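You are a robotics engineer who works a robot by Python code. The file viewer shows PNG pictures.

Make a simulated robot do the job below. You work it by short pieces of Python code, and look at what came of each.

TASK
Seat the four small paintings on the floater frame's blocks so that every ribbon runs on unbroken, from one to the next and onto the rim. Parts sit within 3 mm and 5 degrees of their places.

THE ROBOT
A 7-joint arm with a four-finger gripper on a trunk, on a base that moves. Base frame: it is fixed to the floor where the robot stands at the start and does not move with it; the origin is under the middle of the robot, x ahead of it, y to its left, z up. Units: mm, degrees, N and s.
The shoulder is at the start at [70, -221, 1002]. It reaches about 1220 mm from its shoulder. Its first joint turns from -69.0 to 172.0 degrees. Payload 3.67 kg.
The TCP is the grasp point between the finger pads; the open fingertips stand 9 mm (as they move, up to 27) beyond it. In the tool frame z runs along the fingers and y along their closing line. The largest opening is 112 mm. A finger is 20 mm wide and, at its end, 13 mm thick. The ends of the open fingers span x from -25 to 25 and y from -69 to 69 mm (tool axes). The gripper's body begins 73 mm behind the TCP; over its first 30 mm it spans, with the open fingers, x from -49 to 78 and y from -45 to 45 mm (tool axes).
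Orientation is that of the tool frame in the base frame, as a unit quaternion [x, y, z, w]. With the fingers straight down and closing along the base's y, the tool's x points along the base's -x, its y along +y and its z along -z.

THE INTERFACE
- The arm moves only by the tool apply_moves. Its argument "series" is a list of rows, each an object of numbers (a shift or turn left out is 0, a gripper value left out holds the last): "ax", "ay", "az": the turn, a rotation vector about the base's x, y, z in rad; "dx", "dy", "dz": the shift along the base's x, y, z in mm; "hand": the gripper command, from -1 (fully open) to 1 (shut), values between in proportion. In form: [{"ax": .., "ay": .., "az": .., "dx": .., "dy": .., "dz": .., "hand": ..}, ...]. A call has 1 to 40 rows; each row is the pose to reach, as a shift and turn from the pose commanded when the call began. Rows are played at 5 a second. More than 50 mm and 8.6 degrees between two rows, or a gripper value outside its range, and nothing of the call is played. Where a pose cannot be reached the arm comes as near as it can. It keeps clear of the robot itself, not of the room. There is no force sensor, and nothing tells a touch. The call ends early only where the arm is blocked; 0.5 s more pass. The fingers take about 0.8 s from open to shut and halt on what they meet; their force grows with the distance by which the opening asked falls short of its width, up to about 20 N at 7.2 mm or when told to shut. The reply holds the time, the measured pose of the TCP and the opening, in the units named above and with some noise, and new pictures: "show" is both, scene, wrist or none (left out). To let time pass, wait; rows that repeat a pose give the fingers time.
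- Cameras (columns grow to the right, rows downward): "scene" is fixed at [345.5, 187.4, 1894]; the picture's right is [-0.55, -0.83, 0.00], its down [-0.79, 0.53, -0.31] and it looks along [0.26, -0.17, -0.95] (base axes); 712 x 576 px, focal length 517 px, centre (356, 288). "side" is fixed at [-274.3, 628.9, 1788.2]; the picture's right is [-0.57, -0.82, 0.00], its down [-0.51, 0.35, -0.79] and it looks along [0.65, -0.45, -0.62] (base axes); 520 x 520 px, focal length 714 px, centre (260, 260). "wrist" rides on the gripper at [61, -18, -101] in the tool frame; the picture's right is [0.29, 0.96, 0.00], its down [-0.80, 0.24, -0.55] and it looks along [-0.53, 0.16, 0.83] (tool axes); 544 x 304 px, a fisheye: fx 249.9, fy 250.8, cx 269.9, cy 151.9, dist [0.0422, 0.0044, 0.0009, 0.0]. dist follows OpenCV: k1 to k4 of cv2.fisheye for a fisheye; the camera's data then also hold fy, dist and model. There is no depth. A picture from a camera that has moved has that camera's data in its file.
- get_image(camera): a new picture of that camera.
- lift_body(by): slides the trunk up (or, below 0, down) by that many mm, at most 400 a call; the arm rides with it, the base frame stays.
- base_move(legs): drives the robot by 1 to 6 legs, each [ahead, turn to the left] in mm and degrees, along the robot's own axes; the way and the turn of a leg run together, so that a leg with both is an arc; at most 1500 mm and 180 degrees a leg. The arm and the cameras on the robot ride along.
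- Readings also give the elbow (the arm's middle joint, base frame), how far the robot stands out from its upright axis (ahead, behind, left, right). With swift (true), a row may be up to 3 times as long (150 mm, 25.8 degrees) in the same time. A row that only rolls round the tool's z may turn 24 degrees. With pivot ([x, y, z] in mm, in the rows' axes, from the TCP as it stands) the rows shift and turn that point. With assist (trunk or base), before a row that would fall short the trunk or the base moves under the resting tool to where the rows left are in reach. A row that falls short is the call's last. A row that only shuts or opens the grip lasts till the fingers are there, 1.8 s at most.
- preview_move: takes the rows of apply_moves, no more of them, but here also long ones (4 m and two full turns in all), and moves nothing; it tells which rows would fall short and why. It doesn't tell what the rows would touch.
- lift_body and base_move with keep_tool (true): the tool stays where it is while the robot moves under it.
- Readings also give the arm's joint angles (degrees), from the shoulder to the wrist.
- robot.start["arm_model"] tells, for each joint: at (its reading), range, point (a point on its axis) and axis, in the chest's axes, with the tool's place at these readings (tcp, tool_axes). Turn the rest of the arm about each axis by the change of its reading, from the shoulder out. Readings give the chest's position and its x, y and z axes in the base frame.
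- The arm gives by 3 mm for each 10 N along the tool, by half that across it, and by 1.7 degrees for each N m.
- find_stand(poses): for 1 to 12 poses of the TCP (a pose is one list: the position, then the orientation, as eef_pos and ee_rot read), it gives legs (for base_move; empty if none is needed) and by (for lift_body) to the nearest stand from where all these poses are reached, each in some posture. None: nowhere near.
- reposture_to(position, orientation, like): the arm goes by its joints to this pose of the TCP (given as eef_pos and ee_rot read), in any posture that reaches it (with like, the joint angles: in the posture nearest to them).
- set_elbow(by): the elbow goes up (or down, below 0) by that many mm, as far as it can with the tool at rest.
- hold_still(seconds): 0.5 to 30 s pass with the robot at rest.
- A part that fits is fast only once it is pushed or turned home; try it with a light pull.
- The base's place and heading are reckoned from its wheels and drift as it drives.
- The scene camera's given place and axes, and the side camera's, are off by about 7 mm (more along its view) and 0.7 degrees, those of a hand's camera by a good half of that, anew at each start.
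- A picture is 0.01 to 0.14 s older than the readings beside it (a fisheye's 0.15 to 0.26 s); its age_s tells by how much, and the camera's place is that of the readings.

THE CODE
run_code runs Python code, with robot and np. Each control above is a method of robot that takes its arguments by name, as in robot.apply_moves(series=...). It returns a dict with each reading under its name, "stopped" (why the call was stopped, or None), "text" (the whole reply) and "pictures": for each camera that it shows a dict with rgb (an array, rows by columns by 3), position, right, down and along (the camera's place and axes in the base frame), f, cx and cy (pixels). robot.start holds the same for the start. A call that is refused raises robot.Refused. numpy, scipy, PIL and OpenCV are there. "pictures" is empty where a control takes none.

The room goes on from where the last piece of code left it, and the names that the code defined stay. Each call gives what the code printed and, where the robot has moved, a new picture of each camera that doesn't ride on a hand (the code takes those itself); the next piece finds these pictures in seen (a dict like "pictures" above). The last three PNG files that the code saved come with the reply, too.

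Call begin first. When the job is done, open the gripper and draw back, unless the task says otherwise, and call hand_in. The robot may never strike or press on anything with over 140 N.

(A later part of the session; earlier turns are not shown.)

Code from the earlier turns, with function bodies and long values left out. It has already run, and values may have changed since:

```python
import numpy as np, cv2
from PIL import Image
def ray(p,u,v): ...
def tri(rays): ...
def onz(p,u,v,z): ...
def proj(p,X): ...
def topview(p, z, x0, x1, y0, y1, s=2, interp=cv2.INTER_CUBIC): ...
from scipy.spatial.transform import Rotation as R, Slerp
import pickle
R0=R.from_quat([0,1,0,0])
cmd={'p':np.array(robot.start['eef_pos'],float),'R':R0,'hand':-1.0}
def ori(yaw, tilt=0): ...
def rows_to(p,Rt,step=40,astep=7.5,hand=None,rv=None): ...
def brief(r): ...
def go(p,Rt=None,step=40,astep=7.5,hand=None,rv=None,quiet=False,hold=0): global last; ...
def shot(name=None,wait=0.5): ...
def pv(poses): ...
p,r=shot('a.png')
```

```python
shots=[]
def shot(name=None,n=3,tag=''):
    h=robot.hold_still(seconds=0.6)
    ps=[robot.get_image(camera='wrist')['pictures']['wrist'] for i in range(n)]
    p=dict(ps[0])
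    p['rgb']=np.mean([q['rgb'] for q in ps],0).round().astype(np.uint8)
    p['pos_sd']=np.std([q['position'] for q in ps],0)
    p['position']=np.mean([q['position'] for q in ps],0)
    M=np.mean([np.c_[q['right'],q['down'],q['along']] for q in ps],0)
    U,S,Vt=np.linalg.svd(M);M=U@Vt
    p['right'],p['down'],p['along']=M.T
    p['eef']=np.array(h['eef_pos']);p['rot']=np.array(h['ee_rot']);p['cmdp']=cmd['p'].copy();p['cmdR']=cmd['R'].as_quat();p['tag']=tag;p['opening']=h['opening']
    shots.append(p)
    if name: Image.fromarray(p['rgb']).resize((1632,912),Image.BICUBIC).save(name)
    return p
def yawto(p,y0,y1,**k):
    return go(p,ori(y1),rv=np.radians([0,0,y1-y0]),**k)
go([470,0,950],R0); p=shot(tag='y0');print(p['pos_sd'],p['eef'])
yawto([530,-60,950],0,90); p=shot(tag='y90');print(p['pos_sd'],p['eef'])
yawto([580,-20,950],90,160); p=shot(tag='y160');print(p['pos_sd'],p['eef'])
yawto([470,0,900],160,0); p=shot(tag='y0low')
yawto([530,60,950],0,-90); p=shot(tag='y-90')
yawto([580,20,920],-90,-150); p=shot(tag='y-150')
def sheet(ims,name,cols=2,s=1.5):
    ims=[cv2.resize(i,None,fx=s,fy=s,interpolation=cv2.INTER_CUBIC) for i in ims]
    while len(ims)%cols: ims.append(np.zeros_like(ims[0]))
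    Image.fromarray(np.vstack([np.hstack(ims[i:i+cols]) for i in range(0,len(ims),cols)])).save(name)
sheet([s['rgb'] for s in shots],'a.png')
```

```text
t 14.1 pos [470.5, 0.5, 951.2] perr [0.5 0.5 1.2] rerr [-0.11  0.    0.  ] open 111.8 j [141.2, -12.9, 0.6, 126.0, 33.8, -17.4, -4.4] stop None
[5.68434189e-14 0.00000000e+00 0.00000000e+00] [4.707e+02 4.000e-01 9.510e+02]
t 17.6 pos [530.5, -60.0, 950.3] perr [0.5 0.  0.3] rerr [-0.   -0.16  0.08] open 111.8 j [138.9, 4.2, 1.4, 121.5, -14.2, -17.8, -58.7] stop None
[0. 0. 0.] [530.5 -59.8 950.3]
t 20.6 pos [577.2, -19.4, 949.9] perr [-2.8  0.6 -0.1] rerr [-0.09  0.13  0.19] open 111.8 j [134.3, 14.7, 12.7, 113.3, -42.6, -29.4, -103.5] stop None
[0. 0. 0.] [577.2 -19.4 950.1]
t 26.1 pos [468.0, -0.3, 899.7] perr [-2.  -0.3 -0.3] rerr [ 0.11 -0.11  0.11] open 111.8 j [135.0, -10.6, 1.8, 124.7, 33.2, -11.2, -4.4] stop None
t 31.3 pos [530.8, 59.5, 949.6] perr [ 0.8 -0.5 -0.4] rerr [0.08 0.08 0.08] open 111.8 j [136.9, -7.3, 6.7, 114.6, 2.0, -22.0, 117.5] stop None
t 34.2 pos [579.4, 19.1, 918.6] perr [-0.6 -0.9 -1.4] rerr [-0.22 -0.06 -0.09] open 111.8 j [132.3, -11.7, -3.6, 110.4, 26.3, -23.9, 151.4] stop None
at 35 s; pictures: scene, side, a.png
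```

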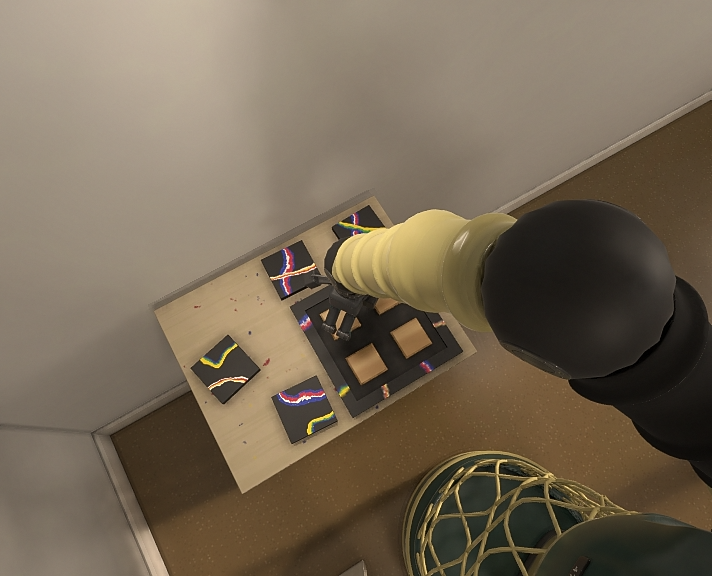

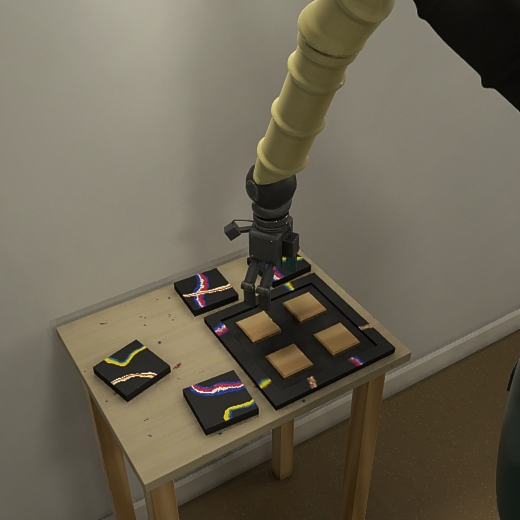

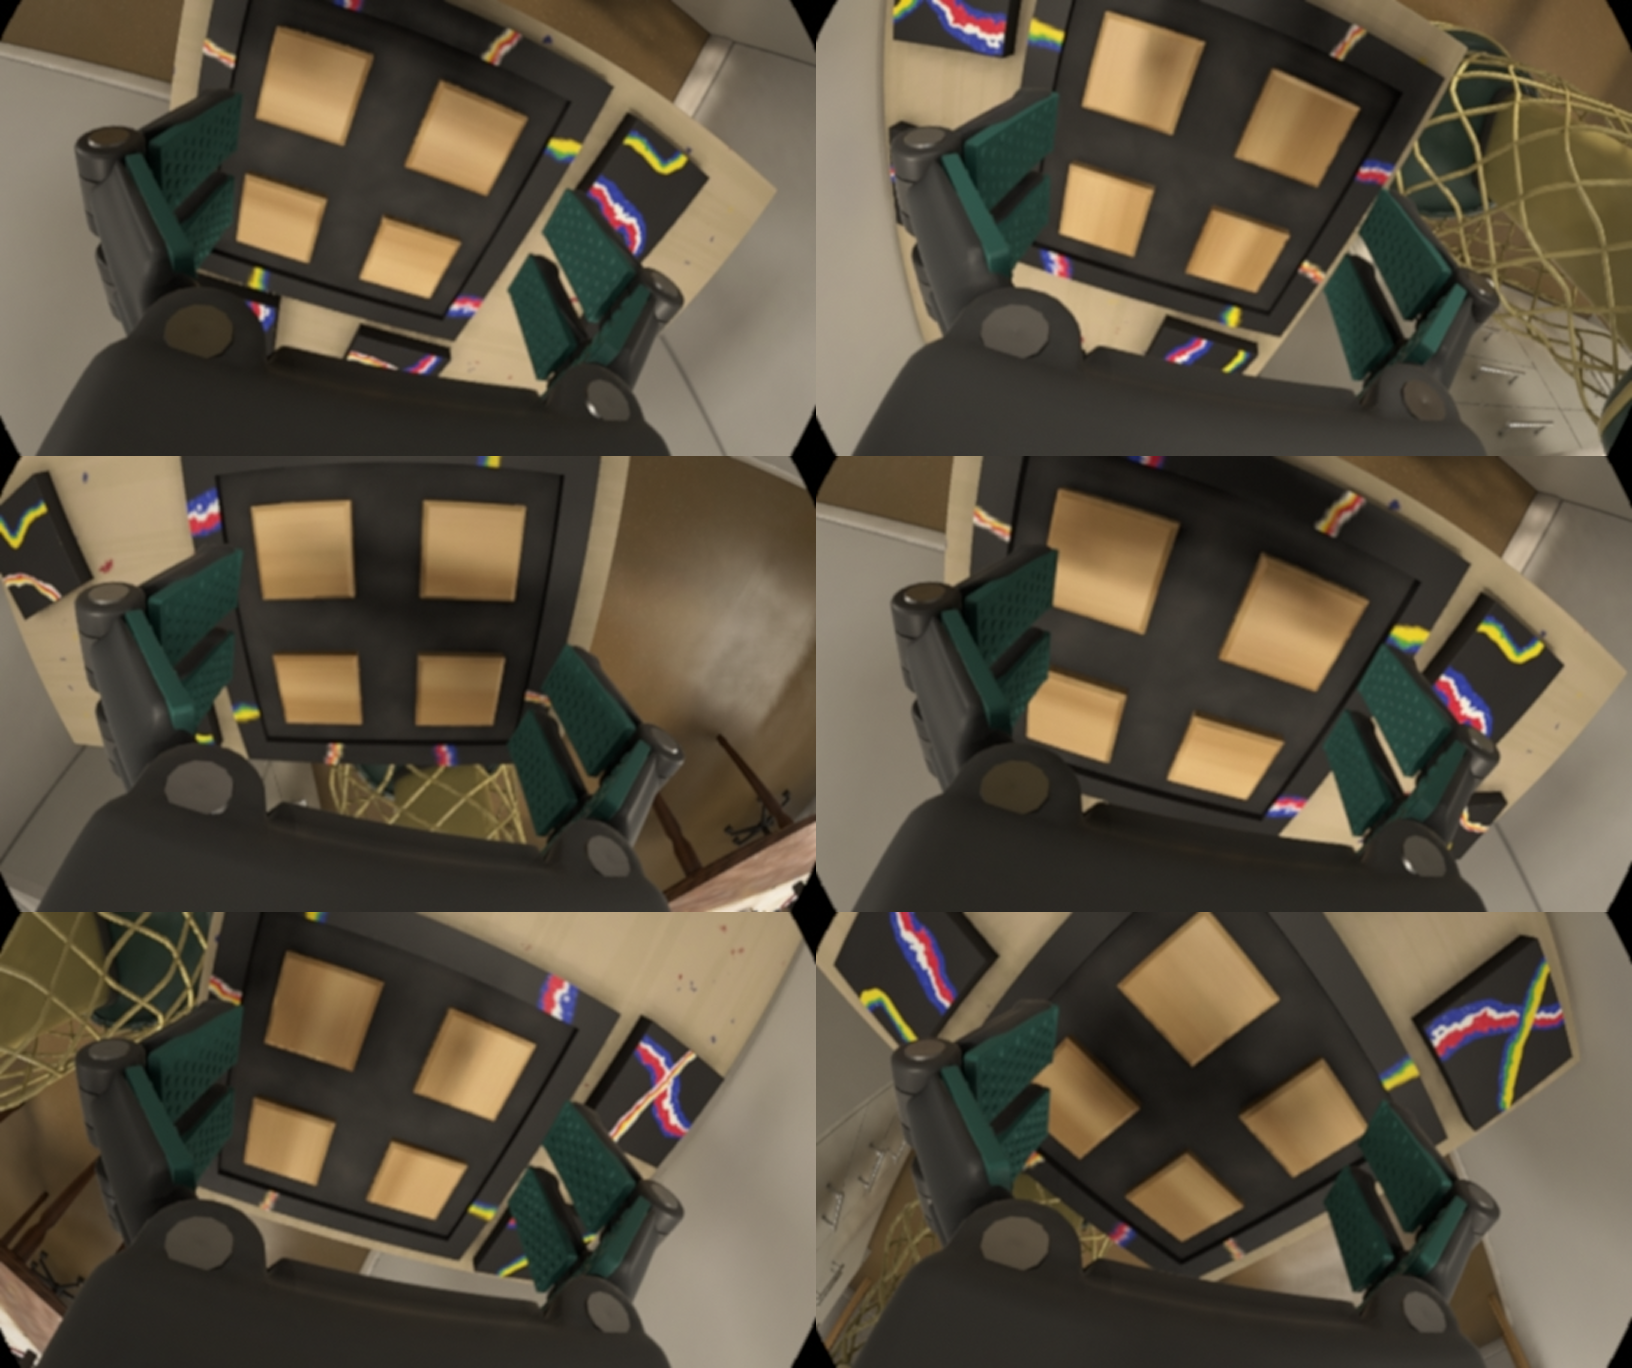

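```python
yawto([430,200,940],-150,0); p=shot(tag='D0')
go([580,290,940]); p=shot(tag='C0')
yawto([620,370,940],0,-80); p=shot(tag='C-80')
yawto([500,290,930],-80,-90); p=shot(tag='D-90')
yawto([680,130,940],-90,-70); p=shot(tag='A-70')
yawto([670,70,920],-70,0); p=shot(tag='A0')
go([660,-90,920]); p=shot(tag='B0')
yawto([680,-130,940],0,60); p=shot(tag='B60')
sheet([s['rgb'] for s in shots[6:]],'a.png')
pickle.dump(shots,open('shots.pkl','wb'))
```

```text
t 39.1 pos [429.2, 200.8, 938.8] perr [-0.8  0.8 -1.2] rerr [0.11 0.11 0.23] open 111.8 j [134.2, -8.5, 26.2, 113.5, -31.7, -25.0, 72.9] stop None
t 41.2 pos [579.8, 289.8, 940.1] perr [-0.2 -0.2  0.1] rerr [0.11 0.34 0.  ] open 111.8 j [121.9, -6.1, 27.9, 86.5, -30.9, -42.1, 63.9] stop None
t 44.6 pos [618.5, 369.4, 940.5] perr [-1.5 -0.6  0.5] rerr [ 0.25 -0.06 -0.18] open 111.8 j [118.2, -16.0, 21.4, 70.2, -15.7, -48.3, 134.1] stop None
t 46.6 pos [501.9, 290.3, 929.6] perr [ 1.9  0.3 -0.4] rerr [ 0.24 -0.08 -0.  ] open 111.8 j [129.4, -16.7, 21.6, 96.1, -12.3, -32.0, 146.3] stop None
t 49.1 pos [682.2, 132.1, 941.8] perr [2.2 2.1 1.8] rerr [-0.16 -0.03  0.04] open 111.8 j [123.7, 3.3, 17.1, 88.1, -25.5, -40.0, 116.6] stop None
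t 52.1 pos [669.7, 70.3, 917.9] perr [-0.3  0.3 -2.1] rerr [-0.11 -0.11  0.34] open 111.8 j [121.0, 17.1, 26.1, 94.5, -50.0, -42.4, 60.5] stop None
t 54.2 pos [660.0, -89.9, 919.1] perr [ 0.   0.1 -0.9] rerr [ 0.11 -0.23  0.11] open 111.8 j [127.6, 29.1, 17.0, 104.1, -55.8, -38.5, 55.5] stop None
t 56.7 pos [679.9, -130.9, 940.1] perr [-0.1 -0.9  0.1] rerr [0.2  0.11 0.16] open 111.8 j [126.1, 40.8, 25.3, 102.6, -65.5, -49.3, -3.7] stop None
at 57 s; pictures: scene, side, a.png
```

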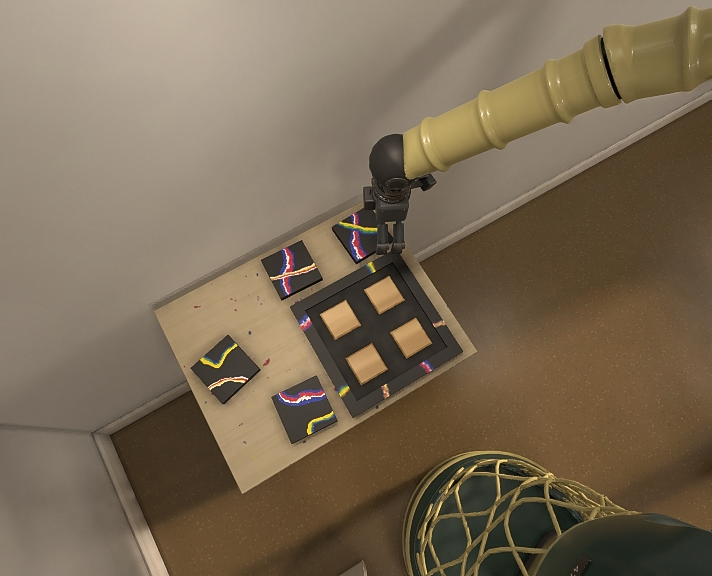

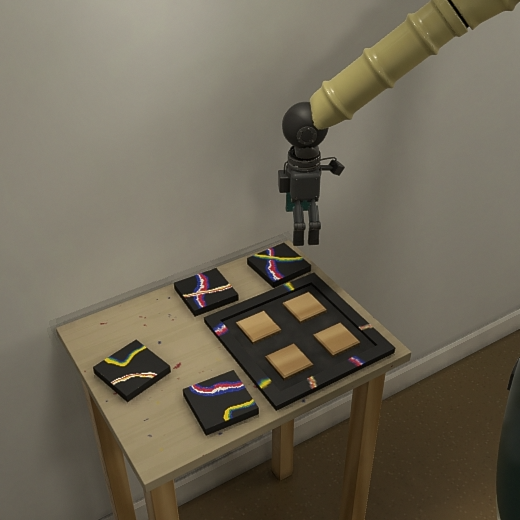

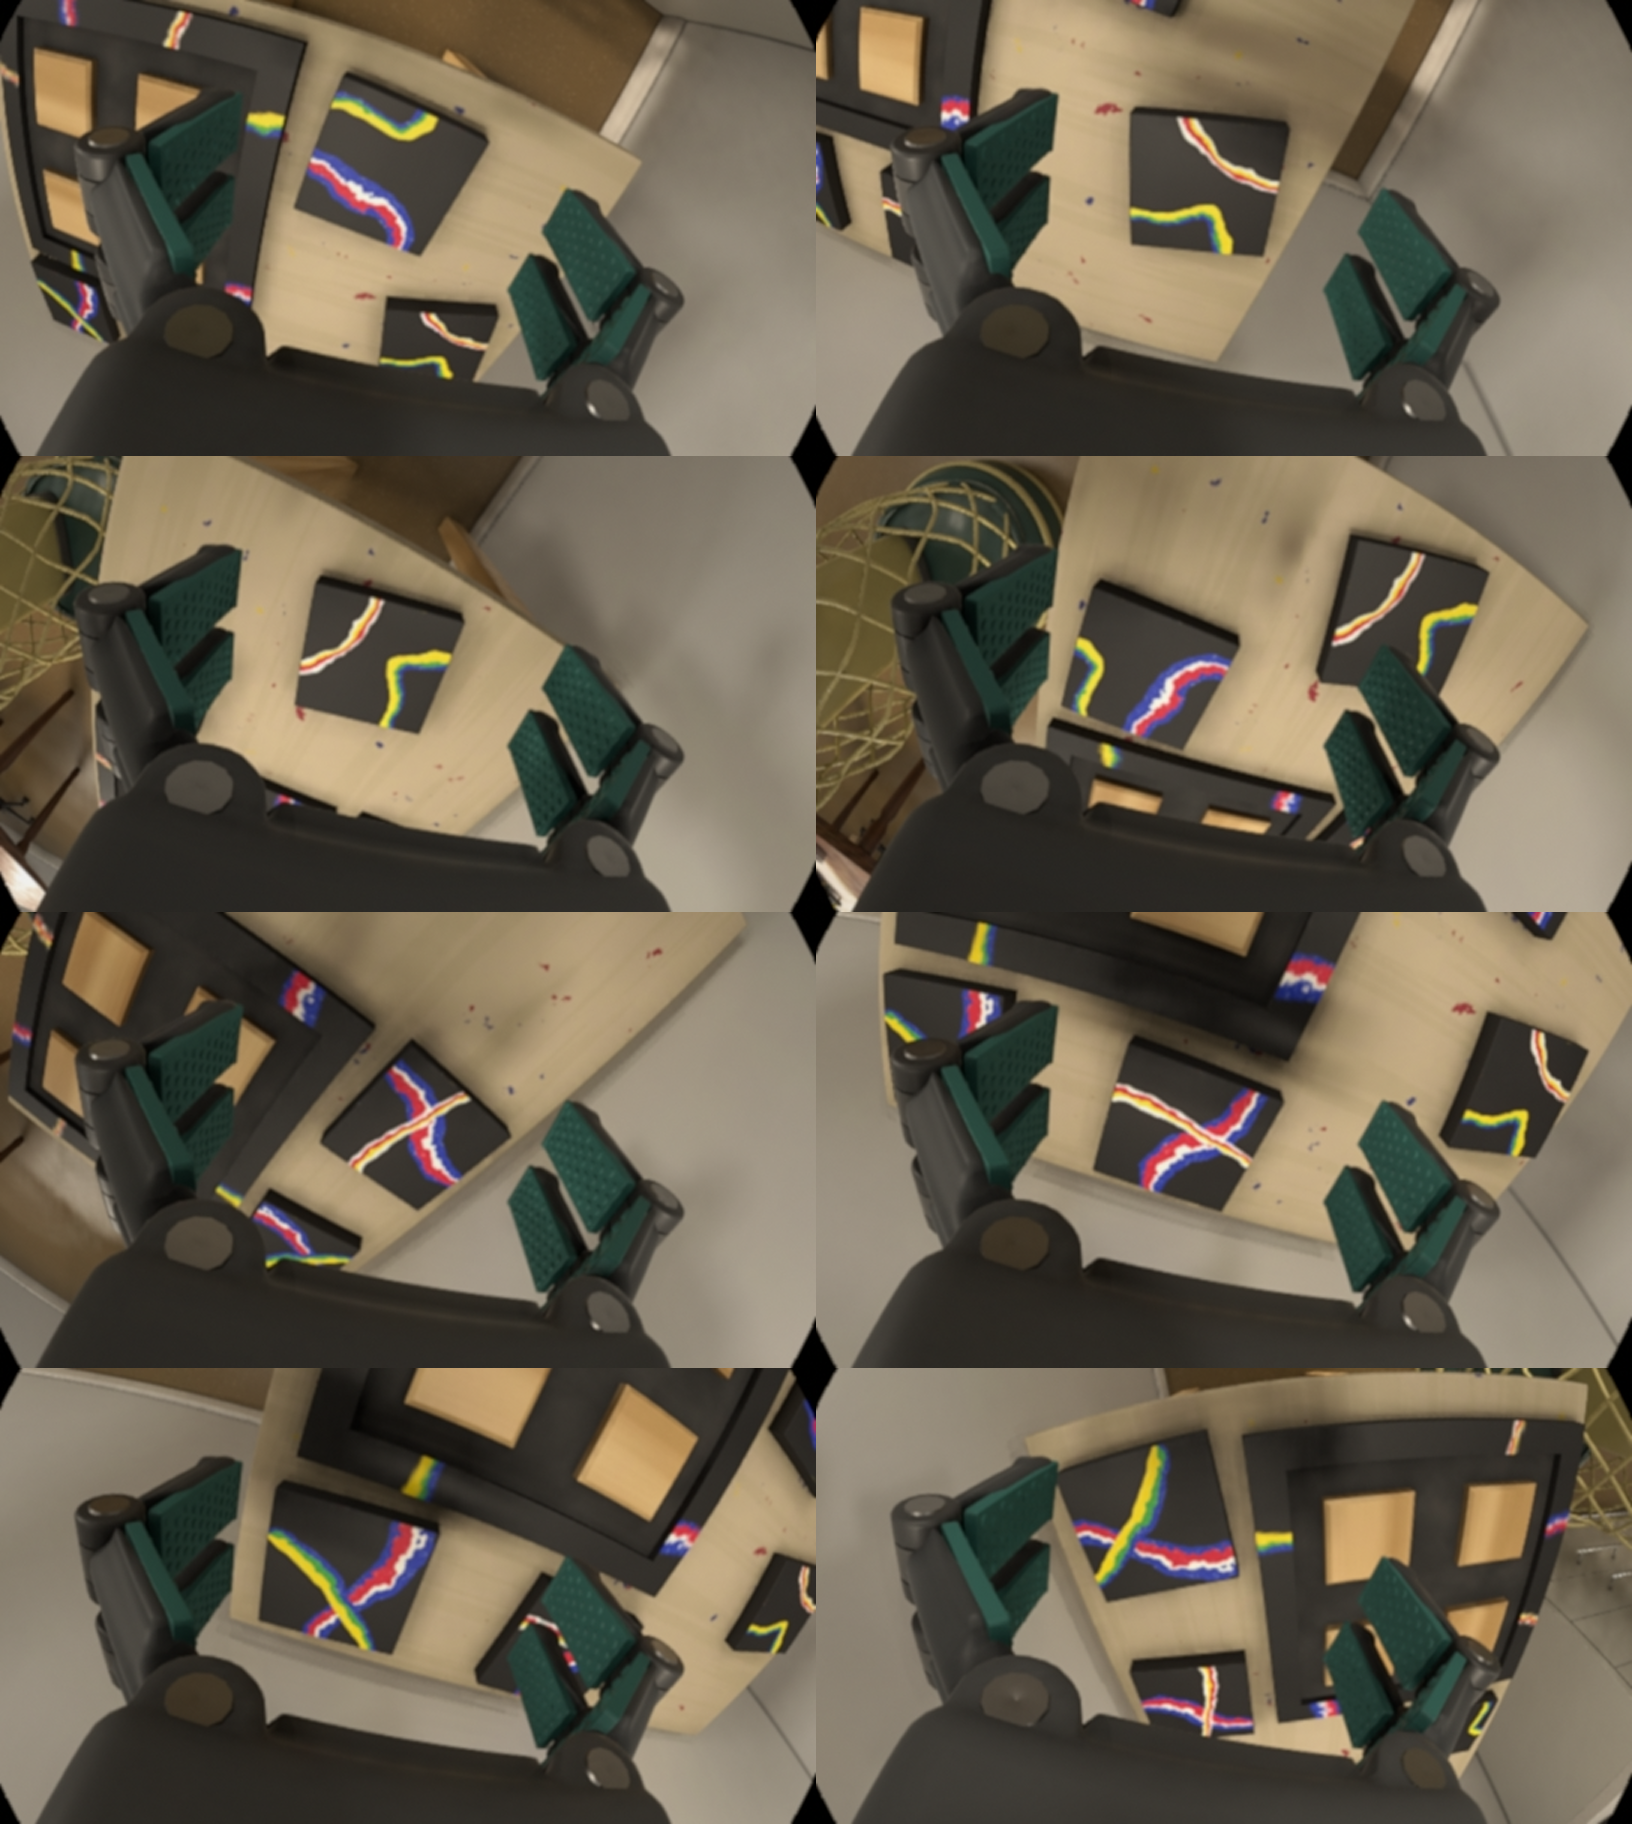

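```python
def sp(i,u,v,base=0):
    j=i-base
    return ray(shots[i],(u-816*(j%2)+.5)/1.5-.5,(v-456*(j//2)+.5)/1.5-.5)
# block corners
print('BL near-left',tri([sp(0,527,118),sp(1,1273,254),sp(2,285,724)]))
print('BL nearleft2',tri([sp(0,527,118),sp(2,285,724),sp(4,245,1153)]))
print('TL far-left',tri([sp(0,429,298),sp(2,251,506),sp(4,537,1046),sp(1,1060,233)]))
print('TR far-right',tri([sp(0,236,239),sp(2,527,506),sp(4,437,1220),sp(1,1105,11)]))
print('BR near-right',tri([sp(0,277,26),sp(2,495,725),sp(4,245,1153),sp(1,1360,108)]))
print('C',tri([sp(7,1264,256,6),sp(8,464,620,6),sp(9,1489,572,6)]))
print('C',tri([sp(7,1131,244,6),sp(8,418,733,6)]))
print('spot',tri([sp(7,1090,200,6),sp(8,380,745,6),sp(11,1411,1101,6),sp(6,346,345,6)]))
ims=[topview(shots[i],806,350,850,-200,420,1.2) for i in (0,2,7,11)]
sheet(ims,'a.png',2,1)
```

```text
BL near-left (array([448.61140471,  77.82899225, 801.77476335]), [np.float64(8.26116339865235), np.float64(22.623757797712386), np.float64(16.45458706790382)])
BL nearleft2 (array([471.00534488,  37.98538597, 901.87837238]), [np.float64(34.86426159355682), np.float64(42.32589188324737), np.float64(33.34223479296373)])
TL far-left (array([623.51536693,  70.44597602, 815.92512147]), [np.float64(2.762559321419585), np.float64(3.581848429045735), np.float64(3.079956551223124), np.float64(2.435612113660867)])
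TR far-right (array([ 611.50296633, -100.94260618,  815.5680251 ]), [np.float64(3.1062693443728477), np.float64(2.256254267907072), np.float64(2.0959804708674166), np.float64(3.829651759689257)])
BR near-right (array([438.17807789, -87.89814091, 811.80504249]), [np.float64(4.795196955402067), np.float64(2.5650873870219884), np.float64(5.2846424778944066), np.float64(3.1533312732792855)])
C (array([672.72852051, 354.80301269, 816.11479846]), [np.float64(3.205263207680891), np.float64(2.424078901846772), np.float64(0.8289261322026732)])
C (array([690.03914594, 255.99429291, 818.18496534]), [np.float64(2.5023657358602898), np.float64(2.5023657358601663)])
spot (array([676.10084627, 214.40106401, 798.4053988 ]), [np.float64(1.3698545472098254), np.float64(3.049949738249453), np.float64(2.0477584117193417), np.float64(1.8121564879668615)])
at 57 s; pictures: a.png
```

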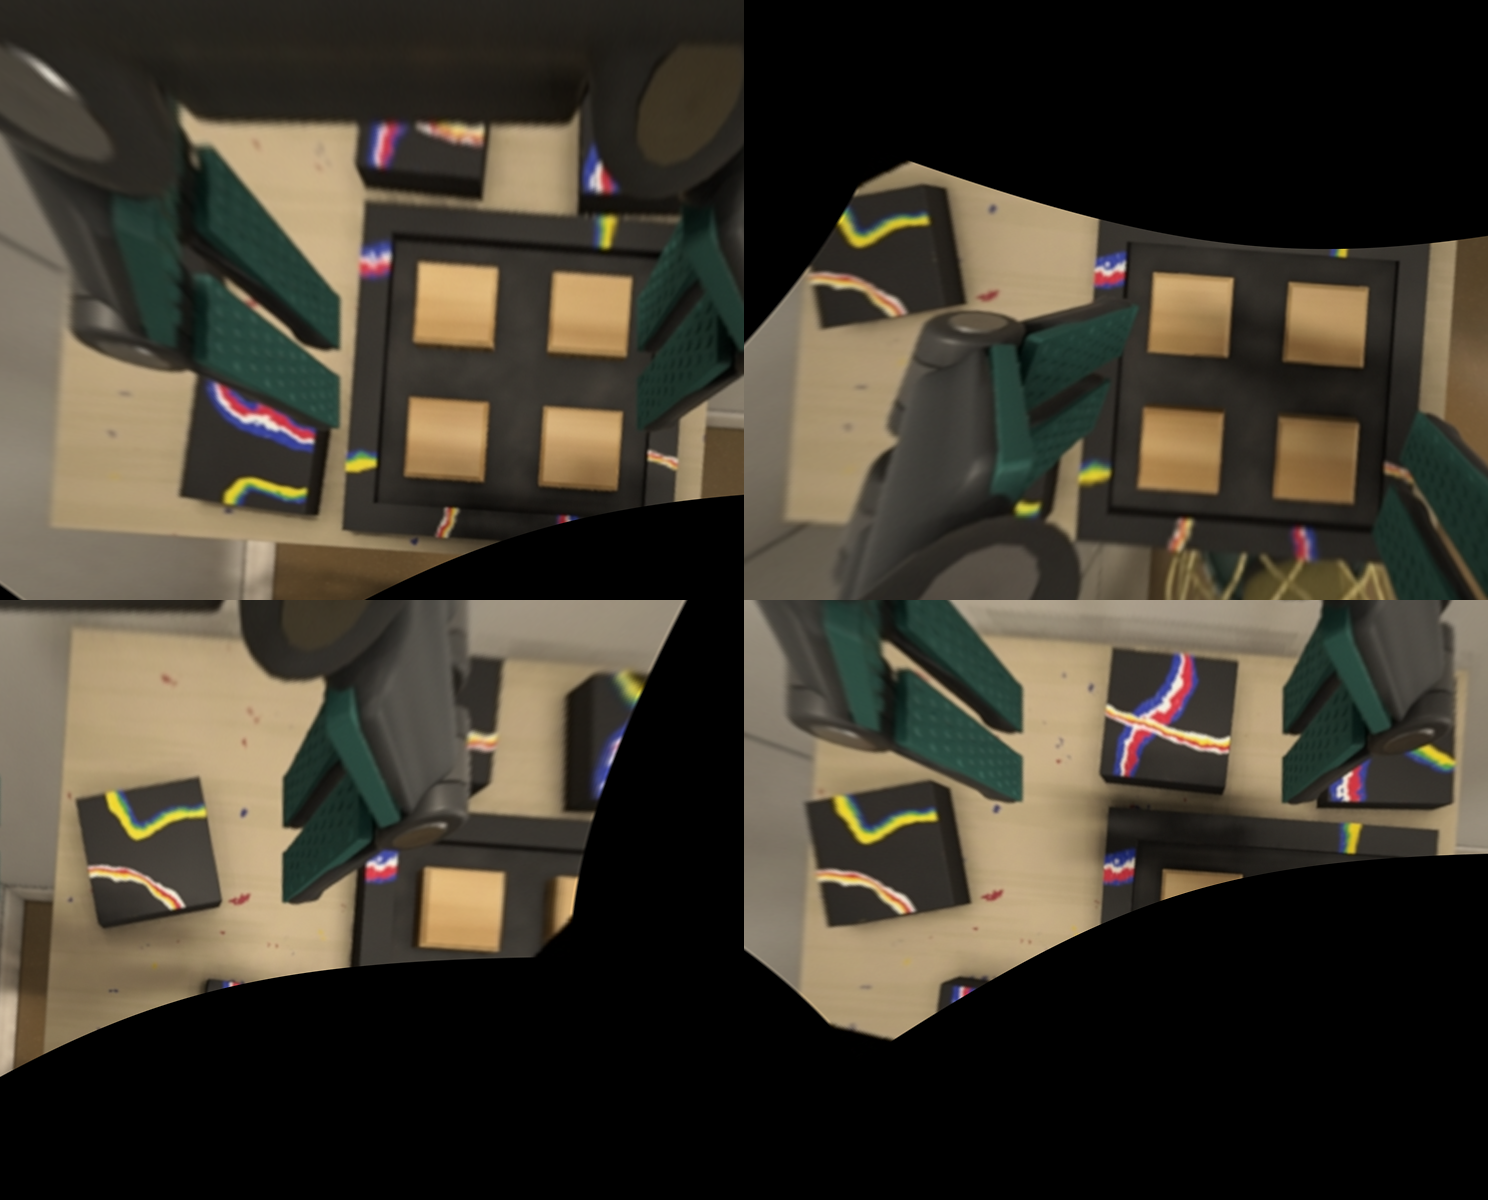

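```python
from scipy.optimize import least_squares
from scipy.ndimage import map_coordinates
# gripper mask (open)
poly=np.array([(0,456),(0,400),(30,420),(75,360),(120,320),(95,270),(90,190),(68,165),(70,125),(135,118),(195,82),(248,84),(246,250),(215,285),(265,300),(280,340),(530,380),(528,370),(500,290),(520,248),(540,250),(535,222),(565,182),(600,192),(645,255),(692,285),(688,320),(655,365),(640,400),(685,456)])/1.5
gm=np.zeros((304,544),np.uint8);cv2.fillPoly(gm,[poly.round().astype(np.int32)],1);gm=cv2.dilate(gm,np.ones((7,7),np.uint8))
def corr(p,c,e=None):
    M=np.c_[p['right'],p['down'],p['along']]
    q=dict(p);q['position']=p['position']+M@c[:3]
    M=M@R.from_rotvec(np.radians(c[3:6])).as_matrix()
    if e is not None:
        q['position']=q['position']+e[:3];M=R.from_rotvec(np.radians(e[3:6])).as_matrix()@M
    q['right'],q['down'],q['along']=M.T
    return q
par=dict(c0=0,c1=0,c2=0,c3=0,c4=0,c5=0,zt=798,s=50.5,h=19,Ax=746,Ay=67,Aa=-5,Bx=731,By=-113,Ba=-1,Cx=632,Cy=296,Ca=11,Dx=471,Dy=204,Da=-7,
 Fx=531,Fy=-11,Fa=-3,Fs=135,Fh=16,pitch=110,ba=33,bz=814,ba2=31,bz2=817)
def side_pts(cx,cy,a,half,z,k,ts):
    a=np.radians(a)+k*np.pi/2;n=np.array([np.cos(a),np.sin(a)]);t=np.array([-n[1],n[0]])
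    xy=np.array([cx,cy])+n*half+np.outer(ts*half,t)
    return np.c_[xy,np.full(len(ts),z)],n
def cellc(m,i,j):
    a=np.radians(m['Fa']);u=np.array([np.cos(a),np.sin(a)]);v=np.array([-u[1],u[0]])
    return np.array([m['Fx'],m['Fy']])+(i*u+j*v)*m['pitch']/2
def edge(m,obj,k,var,ts):
    if obj in 'ABCD': return side_pts(m[obj+'x'],m[obj+'y'],m[obj+'a'],m['s'],m.get(obj+'z',m['zt'])+(m['h'] if var else 0),k,ts)
    if obj=='F': return side_pts(m['Fx'],m['Fy'],m['Fa'],m['Fs'],m['zt']+(m['Fh'] if var else 0),k,ts)
    i,j={'1':(1,1),'2':(1,-1),'3':(-1,1),'4':(-1,-1)}[obj];c=cellc(m,i,j)
    return side_pts(c[0],c[1],m['Fa'],m['ba2'] if var else m['ba'],m['bz2'] if var else m['bz'],k,ts)
def measure(m,q,objs,W=5,mask=None):
    mask=gm if mask is None else mask
    img=q['rgb'].astype(float);out=[]
    for obj in objs:
        for k in range(4):
            ts=np.linspace(-.85,.85,30 if obj=='F' else 12)
            X0,n=edge(m,obj,k,0,ts);X1,_=edge(m,obj,k,1,ts)
            # outermost in picture
            c=q['position'];s0=((X0[0,:2]-c[:2])@n)/(c[2]-X0[0,2]);s1=((X1[0,:2]-c[:2])@n)/(c[2]-X1[0,2])
            var=int(s1>s0);X=X1 if var else X0
            if ((X-c)@q['along']).min()<20: continue
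            uv=proj(q,X);t3=np.r_[-n[1],n[0],0];tt=proj(q,X+t3)-uv;tt/=np.linalg.norm(tt,axis=1)[:,None]
            nn=np.c_[tt[:,1],-tt[:,0]];nn*=np.sign(((proj(q,X+np.r_[n,0])-uv)*nn).sum(1))[:,None]
            ds=np.arange(-W-3,W+3.01,.25);T=[];U=[];N=[]
            for t,u,n2 in zip(ts,uv,nn):
                pts=u+np.outer(ds,n2)
                if pts.min()<1 or pts[:,0].max()>542 or pts[:,1].max()>302: continue
                if np.hypot(*(u-[270,152]))>275: continue
                if mask[pts[:,1].round().astype(int),pts[:,0].round().astype(int)].any(): continue
                pr=np.stack([map_coordinates(img[...,ch],[pts[:,1],pts[:,0]],order=1) for ch in range(3)],1)
                sg=-1 if obj in '1234' else 1
                g=sg*(pr[8:,0]-pr[:-8,0]);g[:8]=0;g[-8:]=0
                i0=np.argmax(g)+4
                if g.max()<20: continue
                a,b=pr[max(i0-11,0)],pr[min(i0+11,len(ds)-1)]
                dk,br=(a,b) if sg>0 else (b,a)
                if dk.max()>90 or dk.max()-dk.min()>28 or br[0]<100 or not(br[0]>br[1]>br[2]) or br[2]<0.38*br[0]: continue
                lo=max(i0-11,0);seg=sg*(pr[lo:i0+12,0]-(a[0]+b[0])/2)
                z=np.where((seg[:-1]<0)&(seg[1:]>=0))[0]
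                if len(z)!=1: continue
                z=z[0];d=ds[lo+z]+.25*(-seg[z])/(seg[z+1]-seg[z])
                T.append(t);U.append(u+d*n2);N.append(n2)
            if len(T)>=2: out.append((obj,k,var,np.array(T),np.array(U),np.array(N)))
    return out
def fit(m,views,free,objs,W,perview=None,E=None,masks=None):
    cv=lambda m:np.array([m['c%d'%i] for i in range(6)])
    if E is None: E=np.zeros((len(views),6))
    obs=[measure(m,corr(v,cv(m),E[i]),objs,W,None if masks is None else masks[i]) for i,v in enumerate(views)]
    def res(x):
        mm=dict(m);mm.update(zip(free,x));r=[]
        EE=x[len(free):].reshape(-1,6) if perview else E
        for i,(v,ob) in enumerate(zip(views,obs)):
            q=corr(v,cv(mm),EE[i])
            for obj,k,var,T,U,N in ob:
                r.append(((proj(q,edge(mm,obj,k,var,T)[0])-U)*N).sum(1))
        if perview: r.append((EE/np.r_[[perview[0]]*3,[perview[1]]*3]).ravel()*.5)
        return np.concatenate(r)
    x0=np.array([m[k] for k in free],float)
    if perview: x0=np.r_[x0,E.ravel()]
    s=least_squares(res,x0,loss='soft_l1',f_scale=.4,max_nfev=15)
    mm=dict(m);mm.update(zip(free,s.x))
    if perview: E=s.x[len(free):].reshape(-1,6)
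    print('n',len(s.fun),'rms',np.sqrt(np.mean(s.fun**2)).round(3),'med',np.median(abs(s.fun)).round(3))
    return mm,E,obs
def show(m,keys=None): print({k:round(float(m[k]),2) for k in (keys or m)})
m=par
fr=[k for k in par if k not in('ba2','bz2','ba','bz','s','h','Fh','Fs')]
m,E,obs=fit(m,shots,fr,'ABCDF1234',8);show(m)
for W in (6,4,3):
    m,E,obs=fit(m,shots,list(par),'ABCDF1234',W);show(m)
```

```text
n 2217 rms 1.023 med 0.539
{'c0': 3.96, 'c1': 2.08, 'c2': -2.91, 'c3': 0.32, 'c4': 0.14, 'c5': -0.44, 'zt': 799.24, 's': 50.5, 'h': 19.0, 'Ax': 744.5, 'Ay': 69.09, 'Aa': -5.76, 'Bx': 729.07, 'By': -109.29, 'Ba': -0.53, 'Cx': 634.53, 'Cy': 299.12, 'Ca': 10.75, 'Dx': 473.41, 'Dy': 206.22, 'Da': -8.15, 'Fx': 531.0, 'Fy': -8.9, 'Fa': -3.49, 'Fs': 135.0, 'Fh': 16.0, 'pitch': 109.87, 'ba': 33.0, 'bz': 814.0, 'ba2': 31.0, 'bz2': 817.0}
n 2311 rms 0.771 med 0.371
{'c0': 3.96, 'c1': -10.23, 'c2': 16.02, 'c3': 0.32, 'c4': 0.13, 'c5': -0.48, 'zt': 778.9, 's': 50.87, 'h': 15.98, 'Ax': 744.31, 'Ay': 69.02, 'Aa': -5.59, 'Bx': 729.07, 'By': -109.03, 'Ba': -0.46, 'Cx': 634.49, 'Cy': 298.8, 'Ca': 10.8, 'Dx': 473.7, 'Dy': 205.8, 'Da': -7.86, 'Fx': 531.14, 'Fy': -8.84, 'Fa': -3.44, 'Fs': 134.92, 'Fh': 12.92, 'pitch': 109.73, 'ba': 32.48, 'bz': 792.03, 'ba2': 33.61, 'bz2': 791.72}
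n 2361 rms 0.705 med 0.4
{'c0': 3.89, 'c1': -5.11, 'c2': 8.59, 'c3': 0.34, 'c4': 0.15, 'c5': -0.48, 'zt': 787.88, 's': 50.91, 'h': 15.92, 'Ax': 744.34, 'Ay': 69.08, 'Aa': -5.6, 'Bx': 729.12, 'By': -109.05, 'Ba': -0.44, 'Cx': 634.5, 'Cy': 298.79, 'Ca': 10.84, 'Dx': 473.63, 'Dy': 205.81, 'Da': -7.88, 'Fx': 531.12, 'Fy': -8.86, 'Fa': -3.43, 'Fs': 134.92, 'Fh': 12.92, 'pitch': 109.75, 'ba': 40.48, 'bz': 810.54, 'ba2': 32.49, 'bz2': 801.45}
n 1290 rms 0.747 med 0.393
{'c0': 4.49, 'c1': 11.57, 'c2': -16.36, 'c3': 0.33, 'c4': 0.07, 'c5': -0.48, 'zt': 818.06, 's': 50.94, 'h': 15.78, 'Ax': 744.35, 'Ay': 69.26, 'Aa': -5.58, 'Bx': 729.03, 'By': -109.04, 'Ba': -0.45, 'Cx': 634.61, 'Cy': 298.86, 'Ca': 10.8, 'Dx': 473.78, 'Dy': 205.84, 'Da': -7.93, 'Fx': 530.94, 'Fy': -8.72, 'Fa': -3.41, 'Fs': 135.0, 'Fh': 12.77, 'pitch': 109.45, 'ba': 33.92, 'bz': 833.97, 'ba2': 3.17, 'bz2': 803.55}
at 57 s; pictures: none, as the robot has not moved
```

```python
def ori2(yaw,ty=0,tx=0): return R.from_euler('z',yaw,degrees=True)*R0*R.from_euler('yx',[ty,tx],degrees=True)
n0=len(shots)
go([560,-10,950],ori2(0,30));shot(tag='t30')
go([530,-70,950],ori2(0,10,-28));shot(tag='tx-28')
go([530,50,950],ori2(0,10,28));shot(tag='tx28')
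go([440,0,930],ori2(0,-18));shot(tag='t-18')
go([530,0,930],ori2(80,30));shot(tag='y80t30')
go([530,0,950],ori2(0,0))
sheet([s['rgb'] for s in shots[n0:]],'a.png')
```

```text
t 59.6 pos [561.5, -8.0, 951.3] perr [1.5 2.  1.3] rerr [-0.14  0.02 -0.08] open 111.8 j [121.8, 27.3, 27.4, 98.9, -29.6, -63.6, 44.2] stop None
t 62.3 pos [530.3, -70.1, 950.4] perr [ 0.3 -0.1  0.4] rerr [0.25 0.03 0.1 ] open 111.8 j [130.6, 50.1, 22.4, 118.8, -42.9, -31.9, 37.4] stop None
t 65.7 pos [528.8, 51.3, 949.9] perr [-1.2  1.3 -0.1] rerr [ 0.11  0.02 -0.12] open 111.8 j [127.5, -0.6, 19.7, 102.2, -36.5, -59.9, 66.1] stop None
t 68.8 pos [439.7, -0.8, 927.7] perr [-0.3 -0.8 -2.3] rerr [0.23 0.05 0.04] open 111.8 j [131.9, 16.3, 23.8, 136.1, -116.0, -38.6, 136.3] stop None
t 73.2 pos [529.7, 0.1, 929.1] perr [-0.3  0.1 -0.9] rerr [0.16 0.27 0.09] open 111.8 j [121.5, 15.2, 30.7, 107.6, -62.1, -68.2, 0.9] stop None
t 76.5 pos [529.1, -0.2, 949.5] perr [-0.9 -0.2 -0.5] rerr [-0.11  0.   -0.11] open 111.8 j [134.0, 17.5, 18.2, 118.5, -55.7, -30.9, 71.9] stop None
at 77 s; pictures: scene, side, a.png
```

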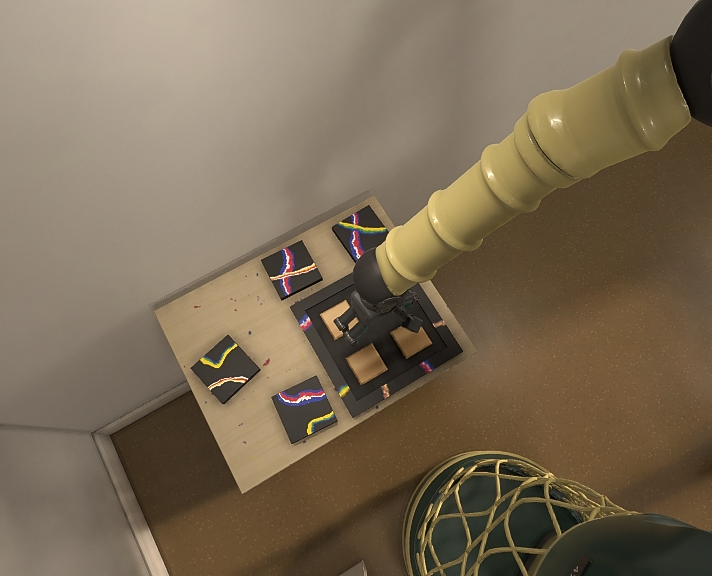

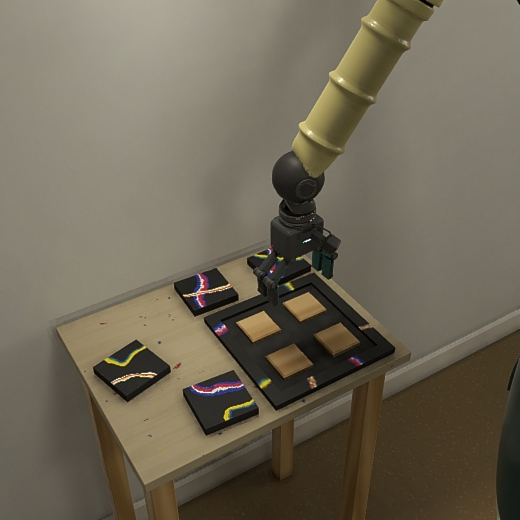

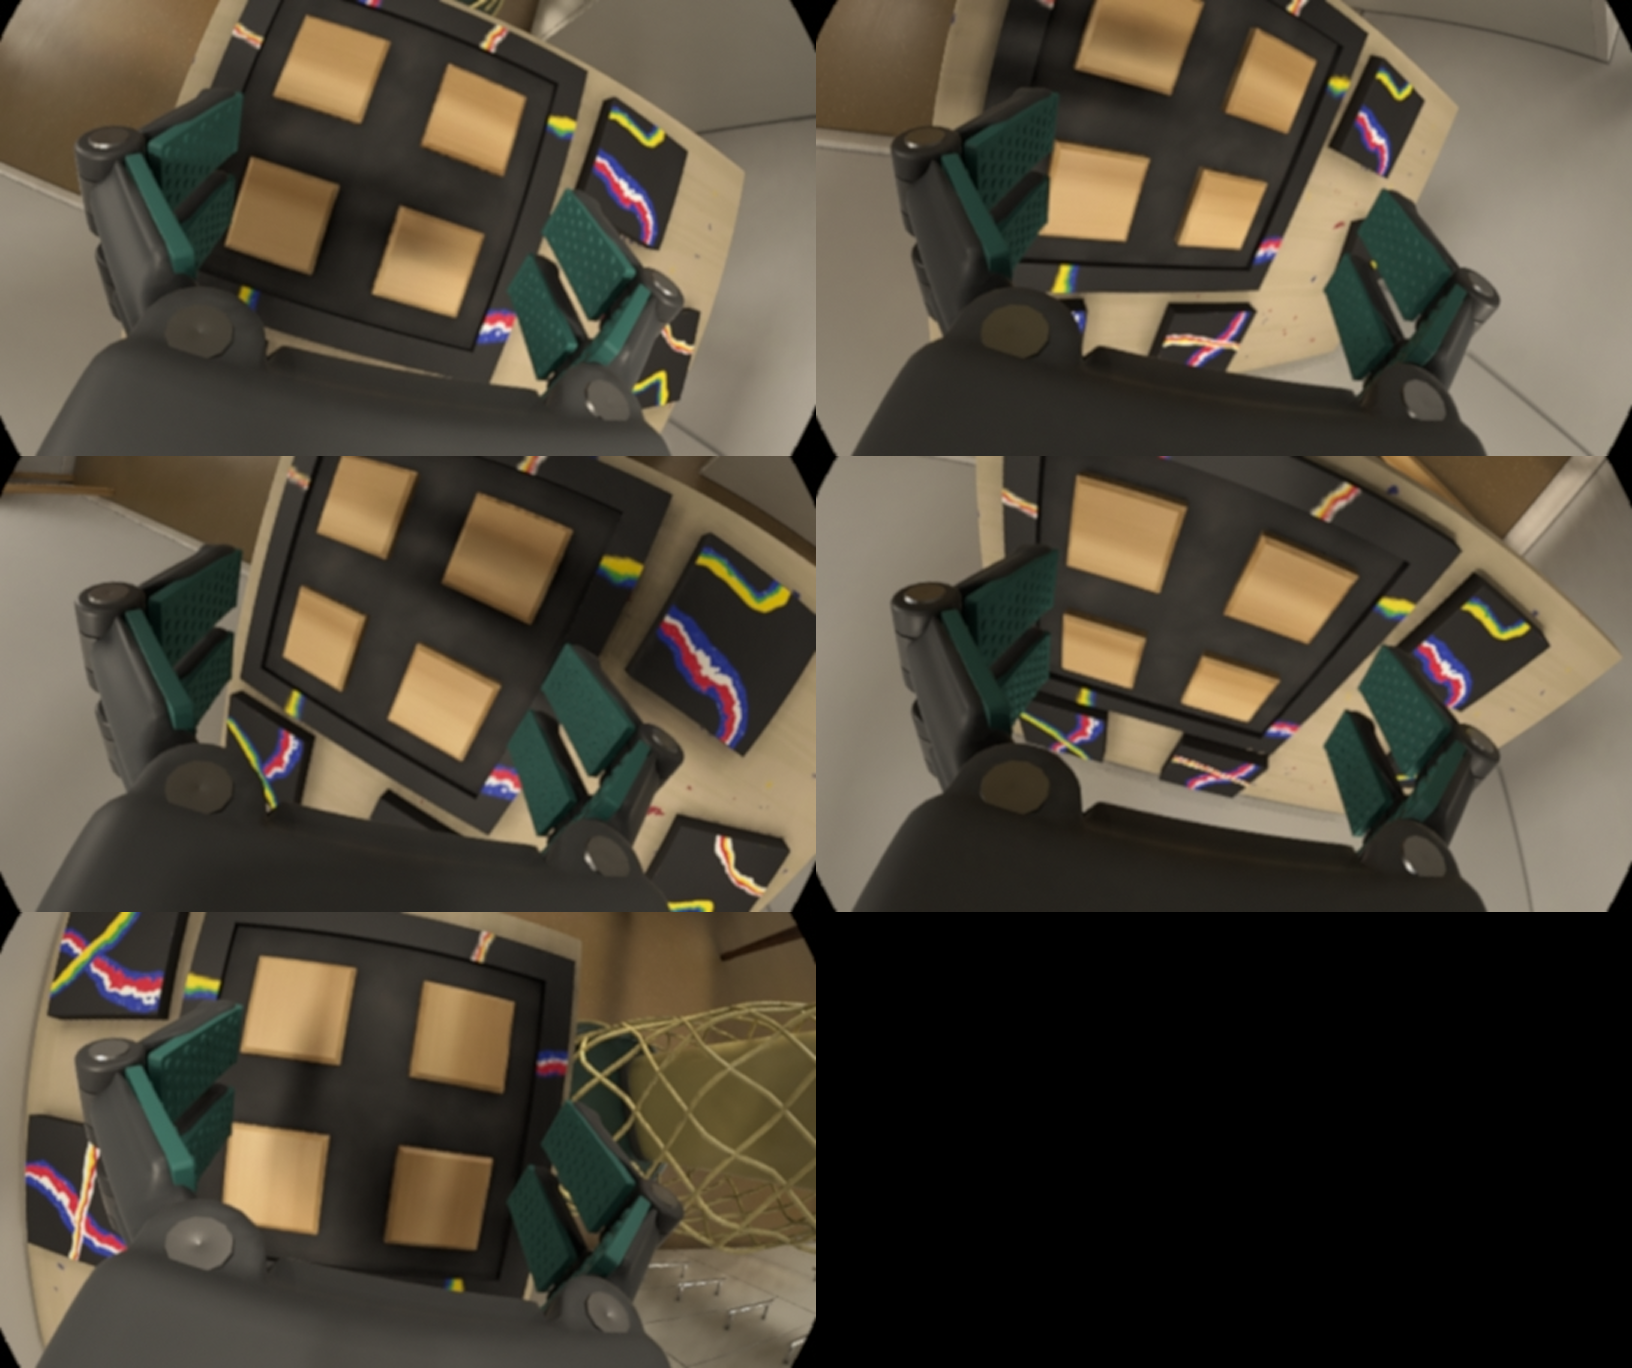

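```python
pickle.dump(shots,open('shots.pkl','wb'))
m=dict(m);m.update(c0=3.96,c1=2.08,c2=-2.91,zt=800,ba=32.7,bz=812,ba2=30.7,bz2=815)
fr=[k for k in par if k not in('ba2','bz2')]
def tie(m): m['ba2']=m['ba']-2;m['bz2']=m['bz']+2.5
for W in (6,4,3):
    m,E,obs=fit(m,shots,fr,'ABCDF1234',W);tie(m);show(m)
m2,E2,obs=fit(m,shots,fr,'ABCDF1234',3,perview=(0.7,0.15));show(m2)
print(E2.round(2))
cv=lambda m:np.array([m['c%d'%i] for i in range(6)])
def overlay(m,q,objs='ABCDF1234',s=3):
    im=cv2.resize(q['rgb'],None,fx=s,fy=s,interpolation=cv2.INTER_CUBIC)
    for obj in objs:
        for k in range(4):
            for var in (0,1):
                X,_=edge(m,obj,k,var,np.linspace(-1,1,12))
                if ((X-q['position'])@q['along']).min()<5: continue
                uv=(proj(q,X)+.5)*s-.5
                cv2.polylines(im,[(uv*16).round().astype(np.int32)],False,(0,255,0) if var else (0,200,255),1,cv2.LINE_AA,4)
    return im
Image.fromarray(overlay(m2,corr(shots[17],cv(m2),E2[17]))).save('a.png')
Image.fromarray(overlay(m2,corr(shots[10],cv(m2),E2[10]))).save('b.png')
```

```text
n 3477 rms 0.798 med 0.416
{'c0': 3.74, 'c1': 1.63, 'c2': -1.51, 'c3': 0.3, 'c4': 0.16, 'c5': -0.47, 'zt': 800.33, 's': 50.85, 'h': 16.16, 'Ax': 744.33, 'Ay': 68.95, 'Aa': -5.69, 'Bx': 729.06, 'By': -109.06, 'Ba': -0.41, 'Cx': 634.26, 'Cy': 298.59, 'Ca': 10.8, 'Dx': 473.55, 'Dy': 205.97, 'Da': -7.9, 'Fx': 531.1, 'Fy': -8.88, 'Fa': -3.43, 'Fs': 134.95, 'Fh': 12.85, 'pitch': 109.73, 'ba': 32.47, 'bz': 813.62, 'ba2': 30.47, 'bz2': 816.12}
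n 3537 rms 0.716 med 0.382
{'c0': 3.75, 'c1': 1.87, 'c2': -1.95, 'c3': 0.3, 'c4': 0.15, 'c5': -0.46, 'zt': 800.8, 's': 50.89, 'h': 16.08, 'Ax': 744.36, 'Ay': 69.02, 'Aa': -5.68, 'Bx': 729.09, 'By': -109.14, 'Ba': -0.48, 'Cx': 634.26, 'Cy': 298.59, 'Ca': 10.85, 'Dx': 473.62, 'Dy': 206.0, 'Da': -7.93, 'Fx': 531.11, 'Fy': -8.83, 'Fa': -3.42, 'Fs': 134.93, 'Fh': 12.85, 'pitch': 109.75, 'ba': 32.47, 'bz': 813.93, 'ba2': 30.47, 'bz2': 816.43}
n 3566 rms 0.662 med 0.369
{'c0': 3.76, 'c1': 1.95, 'c2': -2.16, 'c3': 0.29, 'c4': 0.15, 'c5': -0.46, 'zt': 801.03, 's': 50.88, 'h': 16.09, 'Ax': 744.36, 'Ay': 69.04, 'Aa': -5.67, 'Bx': 729.08, 'By': -109.17, 'Ba': -0.55, 'Cx': 634.25, 'Cy': 298.59, 'Ca': 10.85, 'Dx': 473.66, 'Dy': 206.0, 'Da': -7.86, 'Fx': 531.12, 'Fy': -8.81, 'Fa': -3.42, 'Fs': 134.89, 'Fh': 12.86, 'pitch': 109.77, 'ba': 32.47, 'bz': 814.1, 'ba2': 30.47, 'bz2': 816.6}
n 3677 rms 0.372 med 0.089
{'c0': 4.42, 'c1': 1.56, 'c2': -2.29, 'c3': 0.21, 'c4': 0.01, 'c5': -0.34, 'zt': 800.62, 's': 50.9, 'h': 16.04, 'Ax': 745.17, 'Ay': 68.69, 'Aa': -5.68, 'Bx': 728.92, 'By': -109.98, 'Ba': -0.61, 'Cx': 634.69, 'Cy': 298.27, 'Ca': 10.69, 'Dx': 474.37, 'Dy': 206.32, 'Da': -8.02, 'Fx': 531.25, 'Fy': -8.7, 'Fa': -3.63, 'Fs': 135.08, 'Fh': 12.6, 'pitch': 109.82, 'ba': 32.51, 'bz': 813.71, 'ba2': 30.47, 'bz2': 816.6}
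[[-0.15 -0.21  0.54 -0.03 -0.03 -0.07]
 [-0.04 -0.03  0.17 -0.09  0.02  0.05]
 [ 0.13  0.93 -1.33 -0.   -0.09  0.13]
 [-0.05  0.48  0.04 -0.03 -0.14 -0.03]
 [-0.2   1.23  0.11 -0.01 -0.   -0.04]
 [-0.03 -0.56  1.47  0.05  0.01 -0.04]
 [ 0.4   0.84  0.41  0.01  0.05  0.02]
 [-0.6  -0.32 -0.03 -0.06 -0.02 -0.03]
 [-0.22  0.4   0.64  0.02  0.01  0.02]
 [ 0.19 -0.94 -1.85 -0.02 -0.    0.15]
 [ 1.08  1.07  0.46  0.15 -0.08  0.04]
 [ 0.05 -0.65 -0.25 -0.03 -0.15  0.  ]
 [-0.19 -0.24 -1.    0.01 -0.03 -0.05]
 [-0.33 -0.23 -0.08 -0.09  0.04  0.03]
 [ 0.32  0.41 -0.28 -0.06 -0.03 -0.03]
 [-0.38 -1.66  0.35  0.02  0.02 -0.08]
 [ 0.34 -0.58  0.16  0.07 -0.07  0.06]
 [ 1.12 -0.29 -0.67 -0.    0.03  0.14]
 [-0.56  0.77 -1.28 -0.02 -0.07 -0.11]]
at 77 s; pictures: a.png, b.png
```

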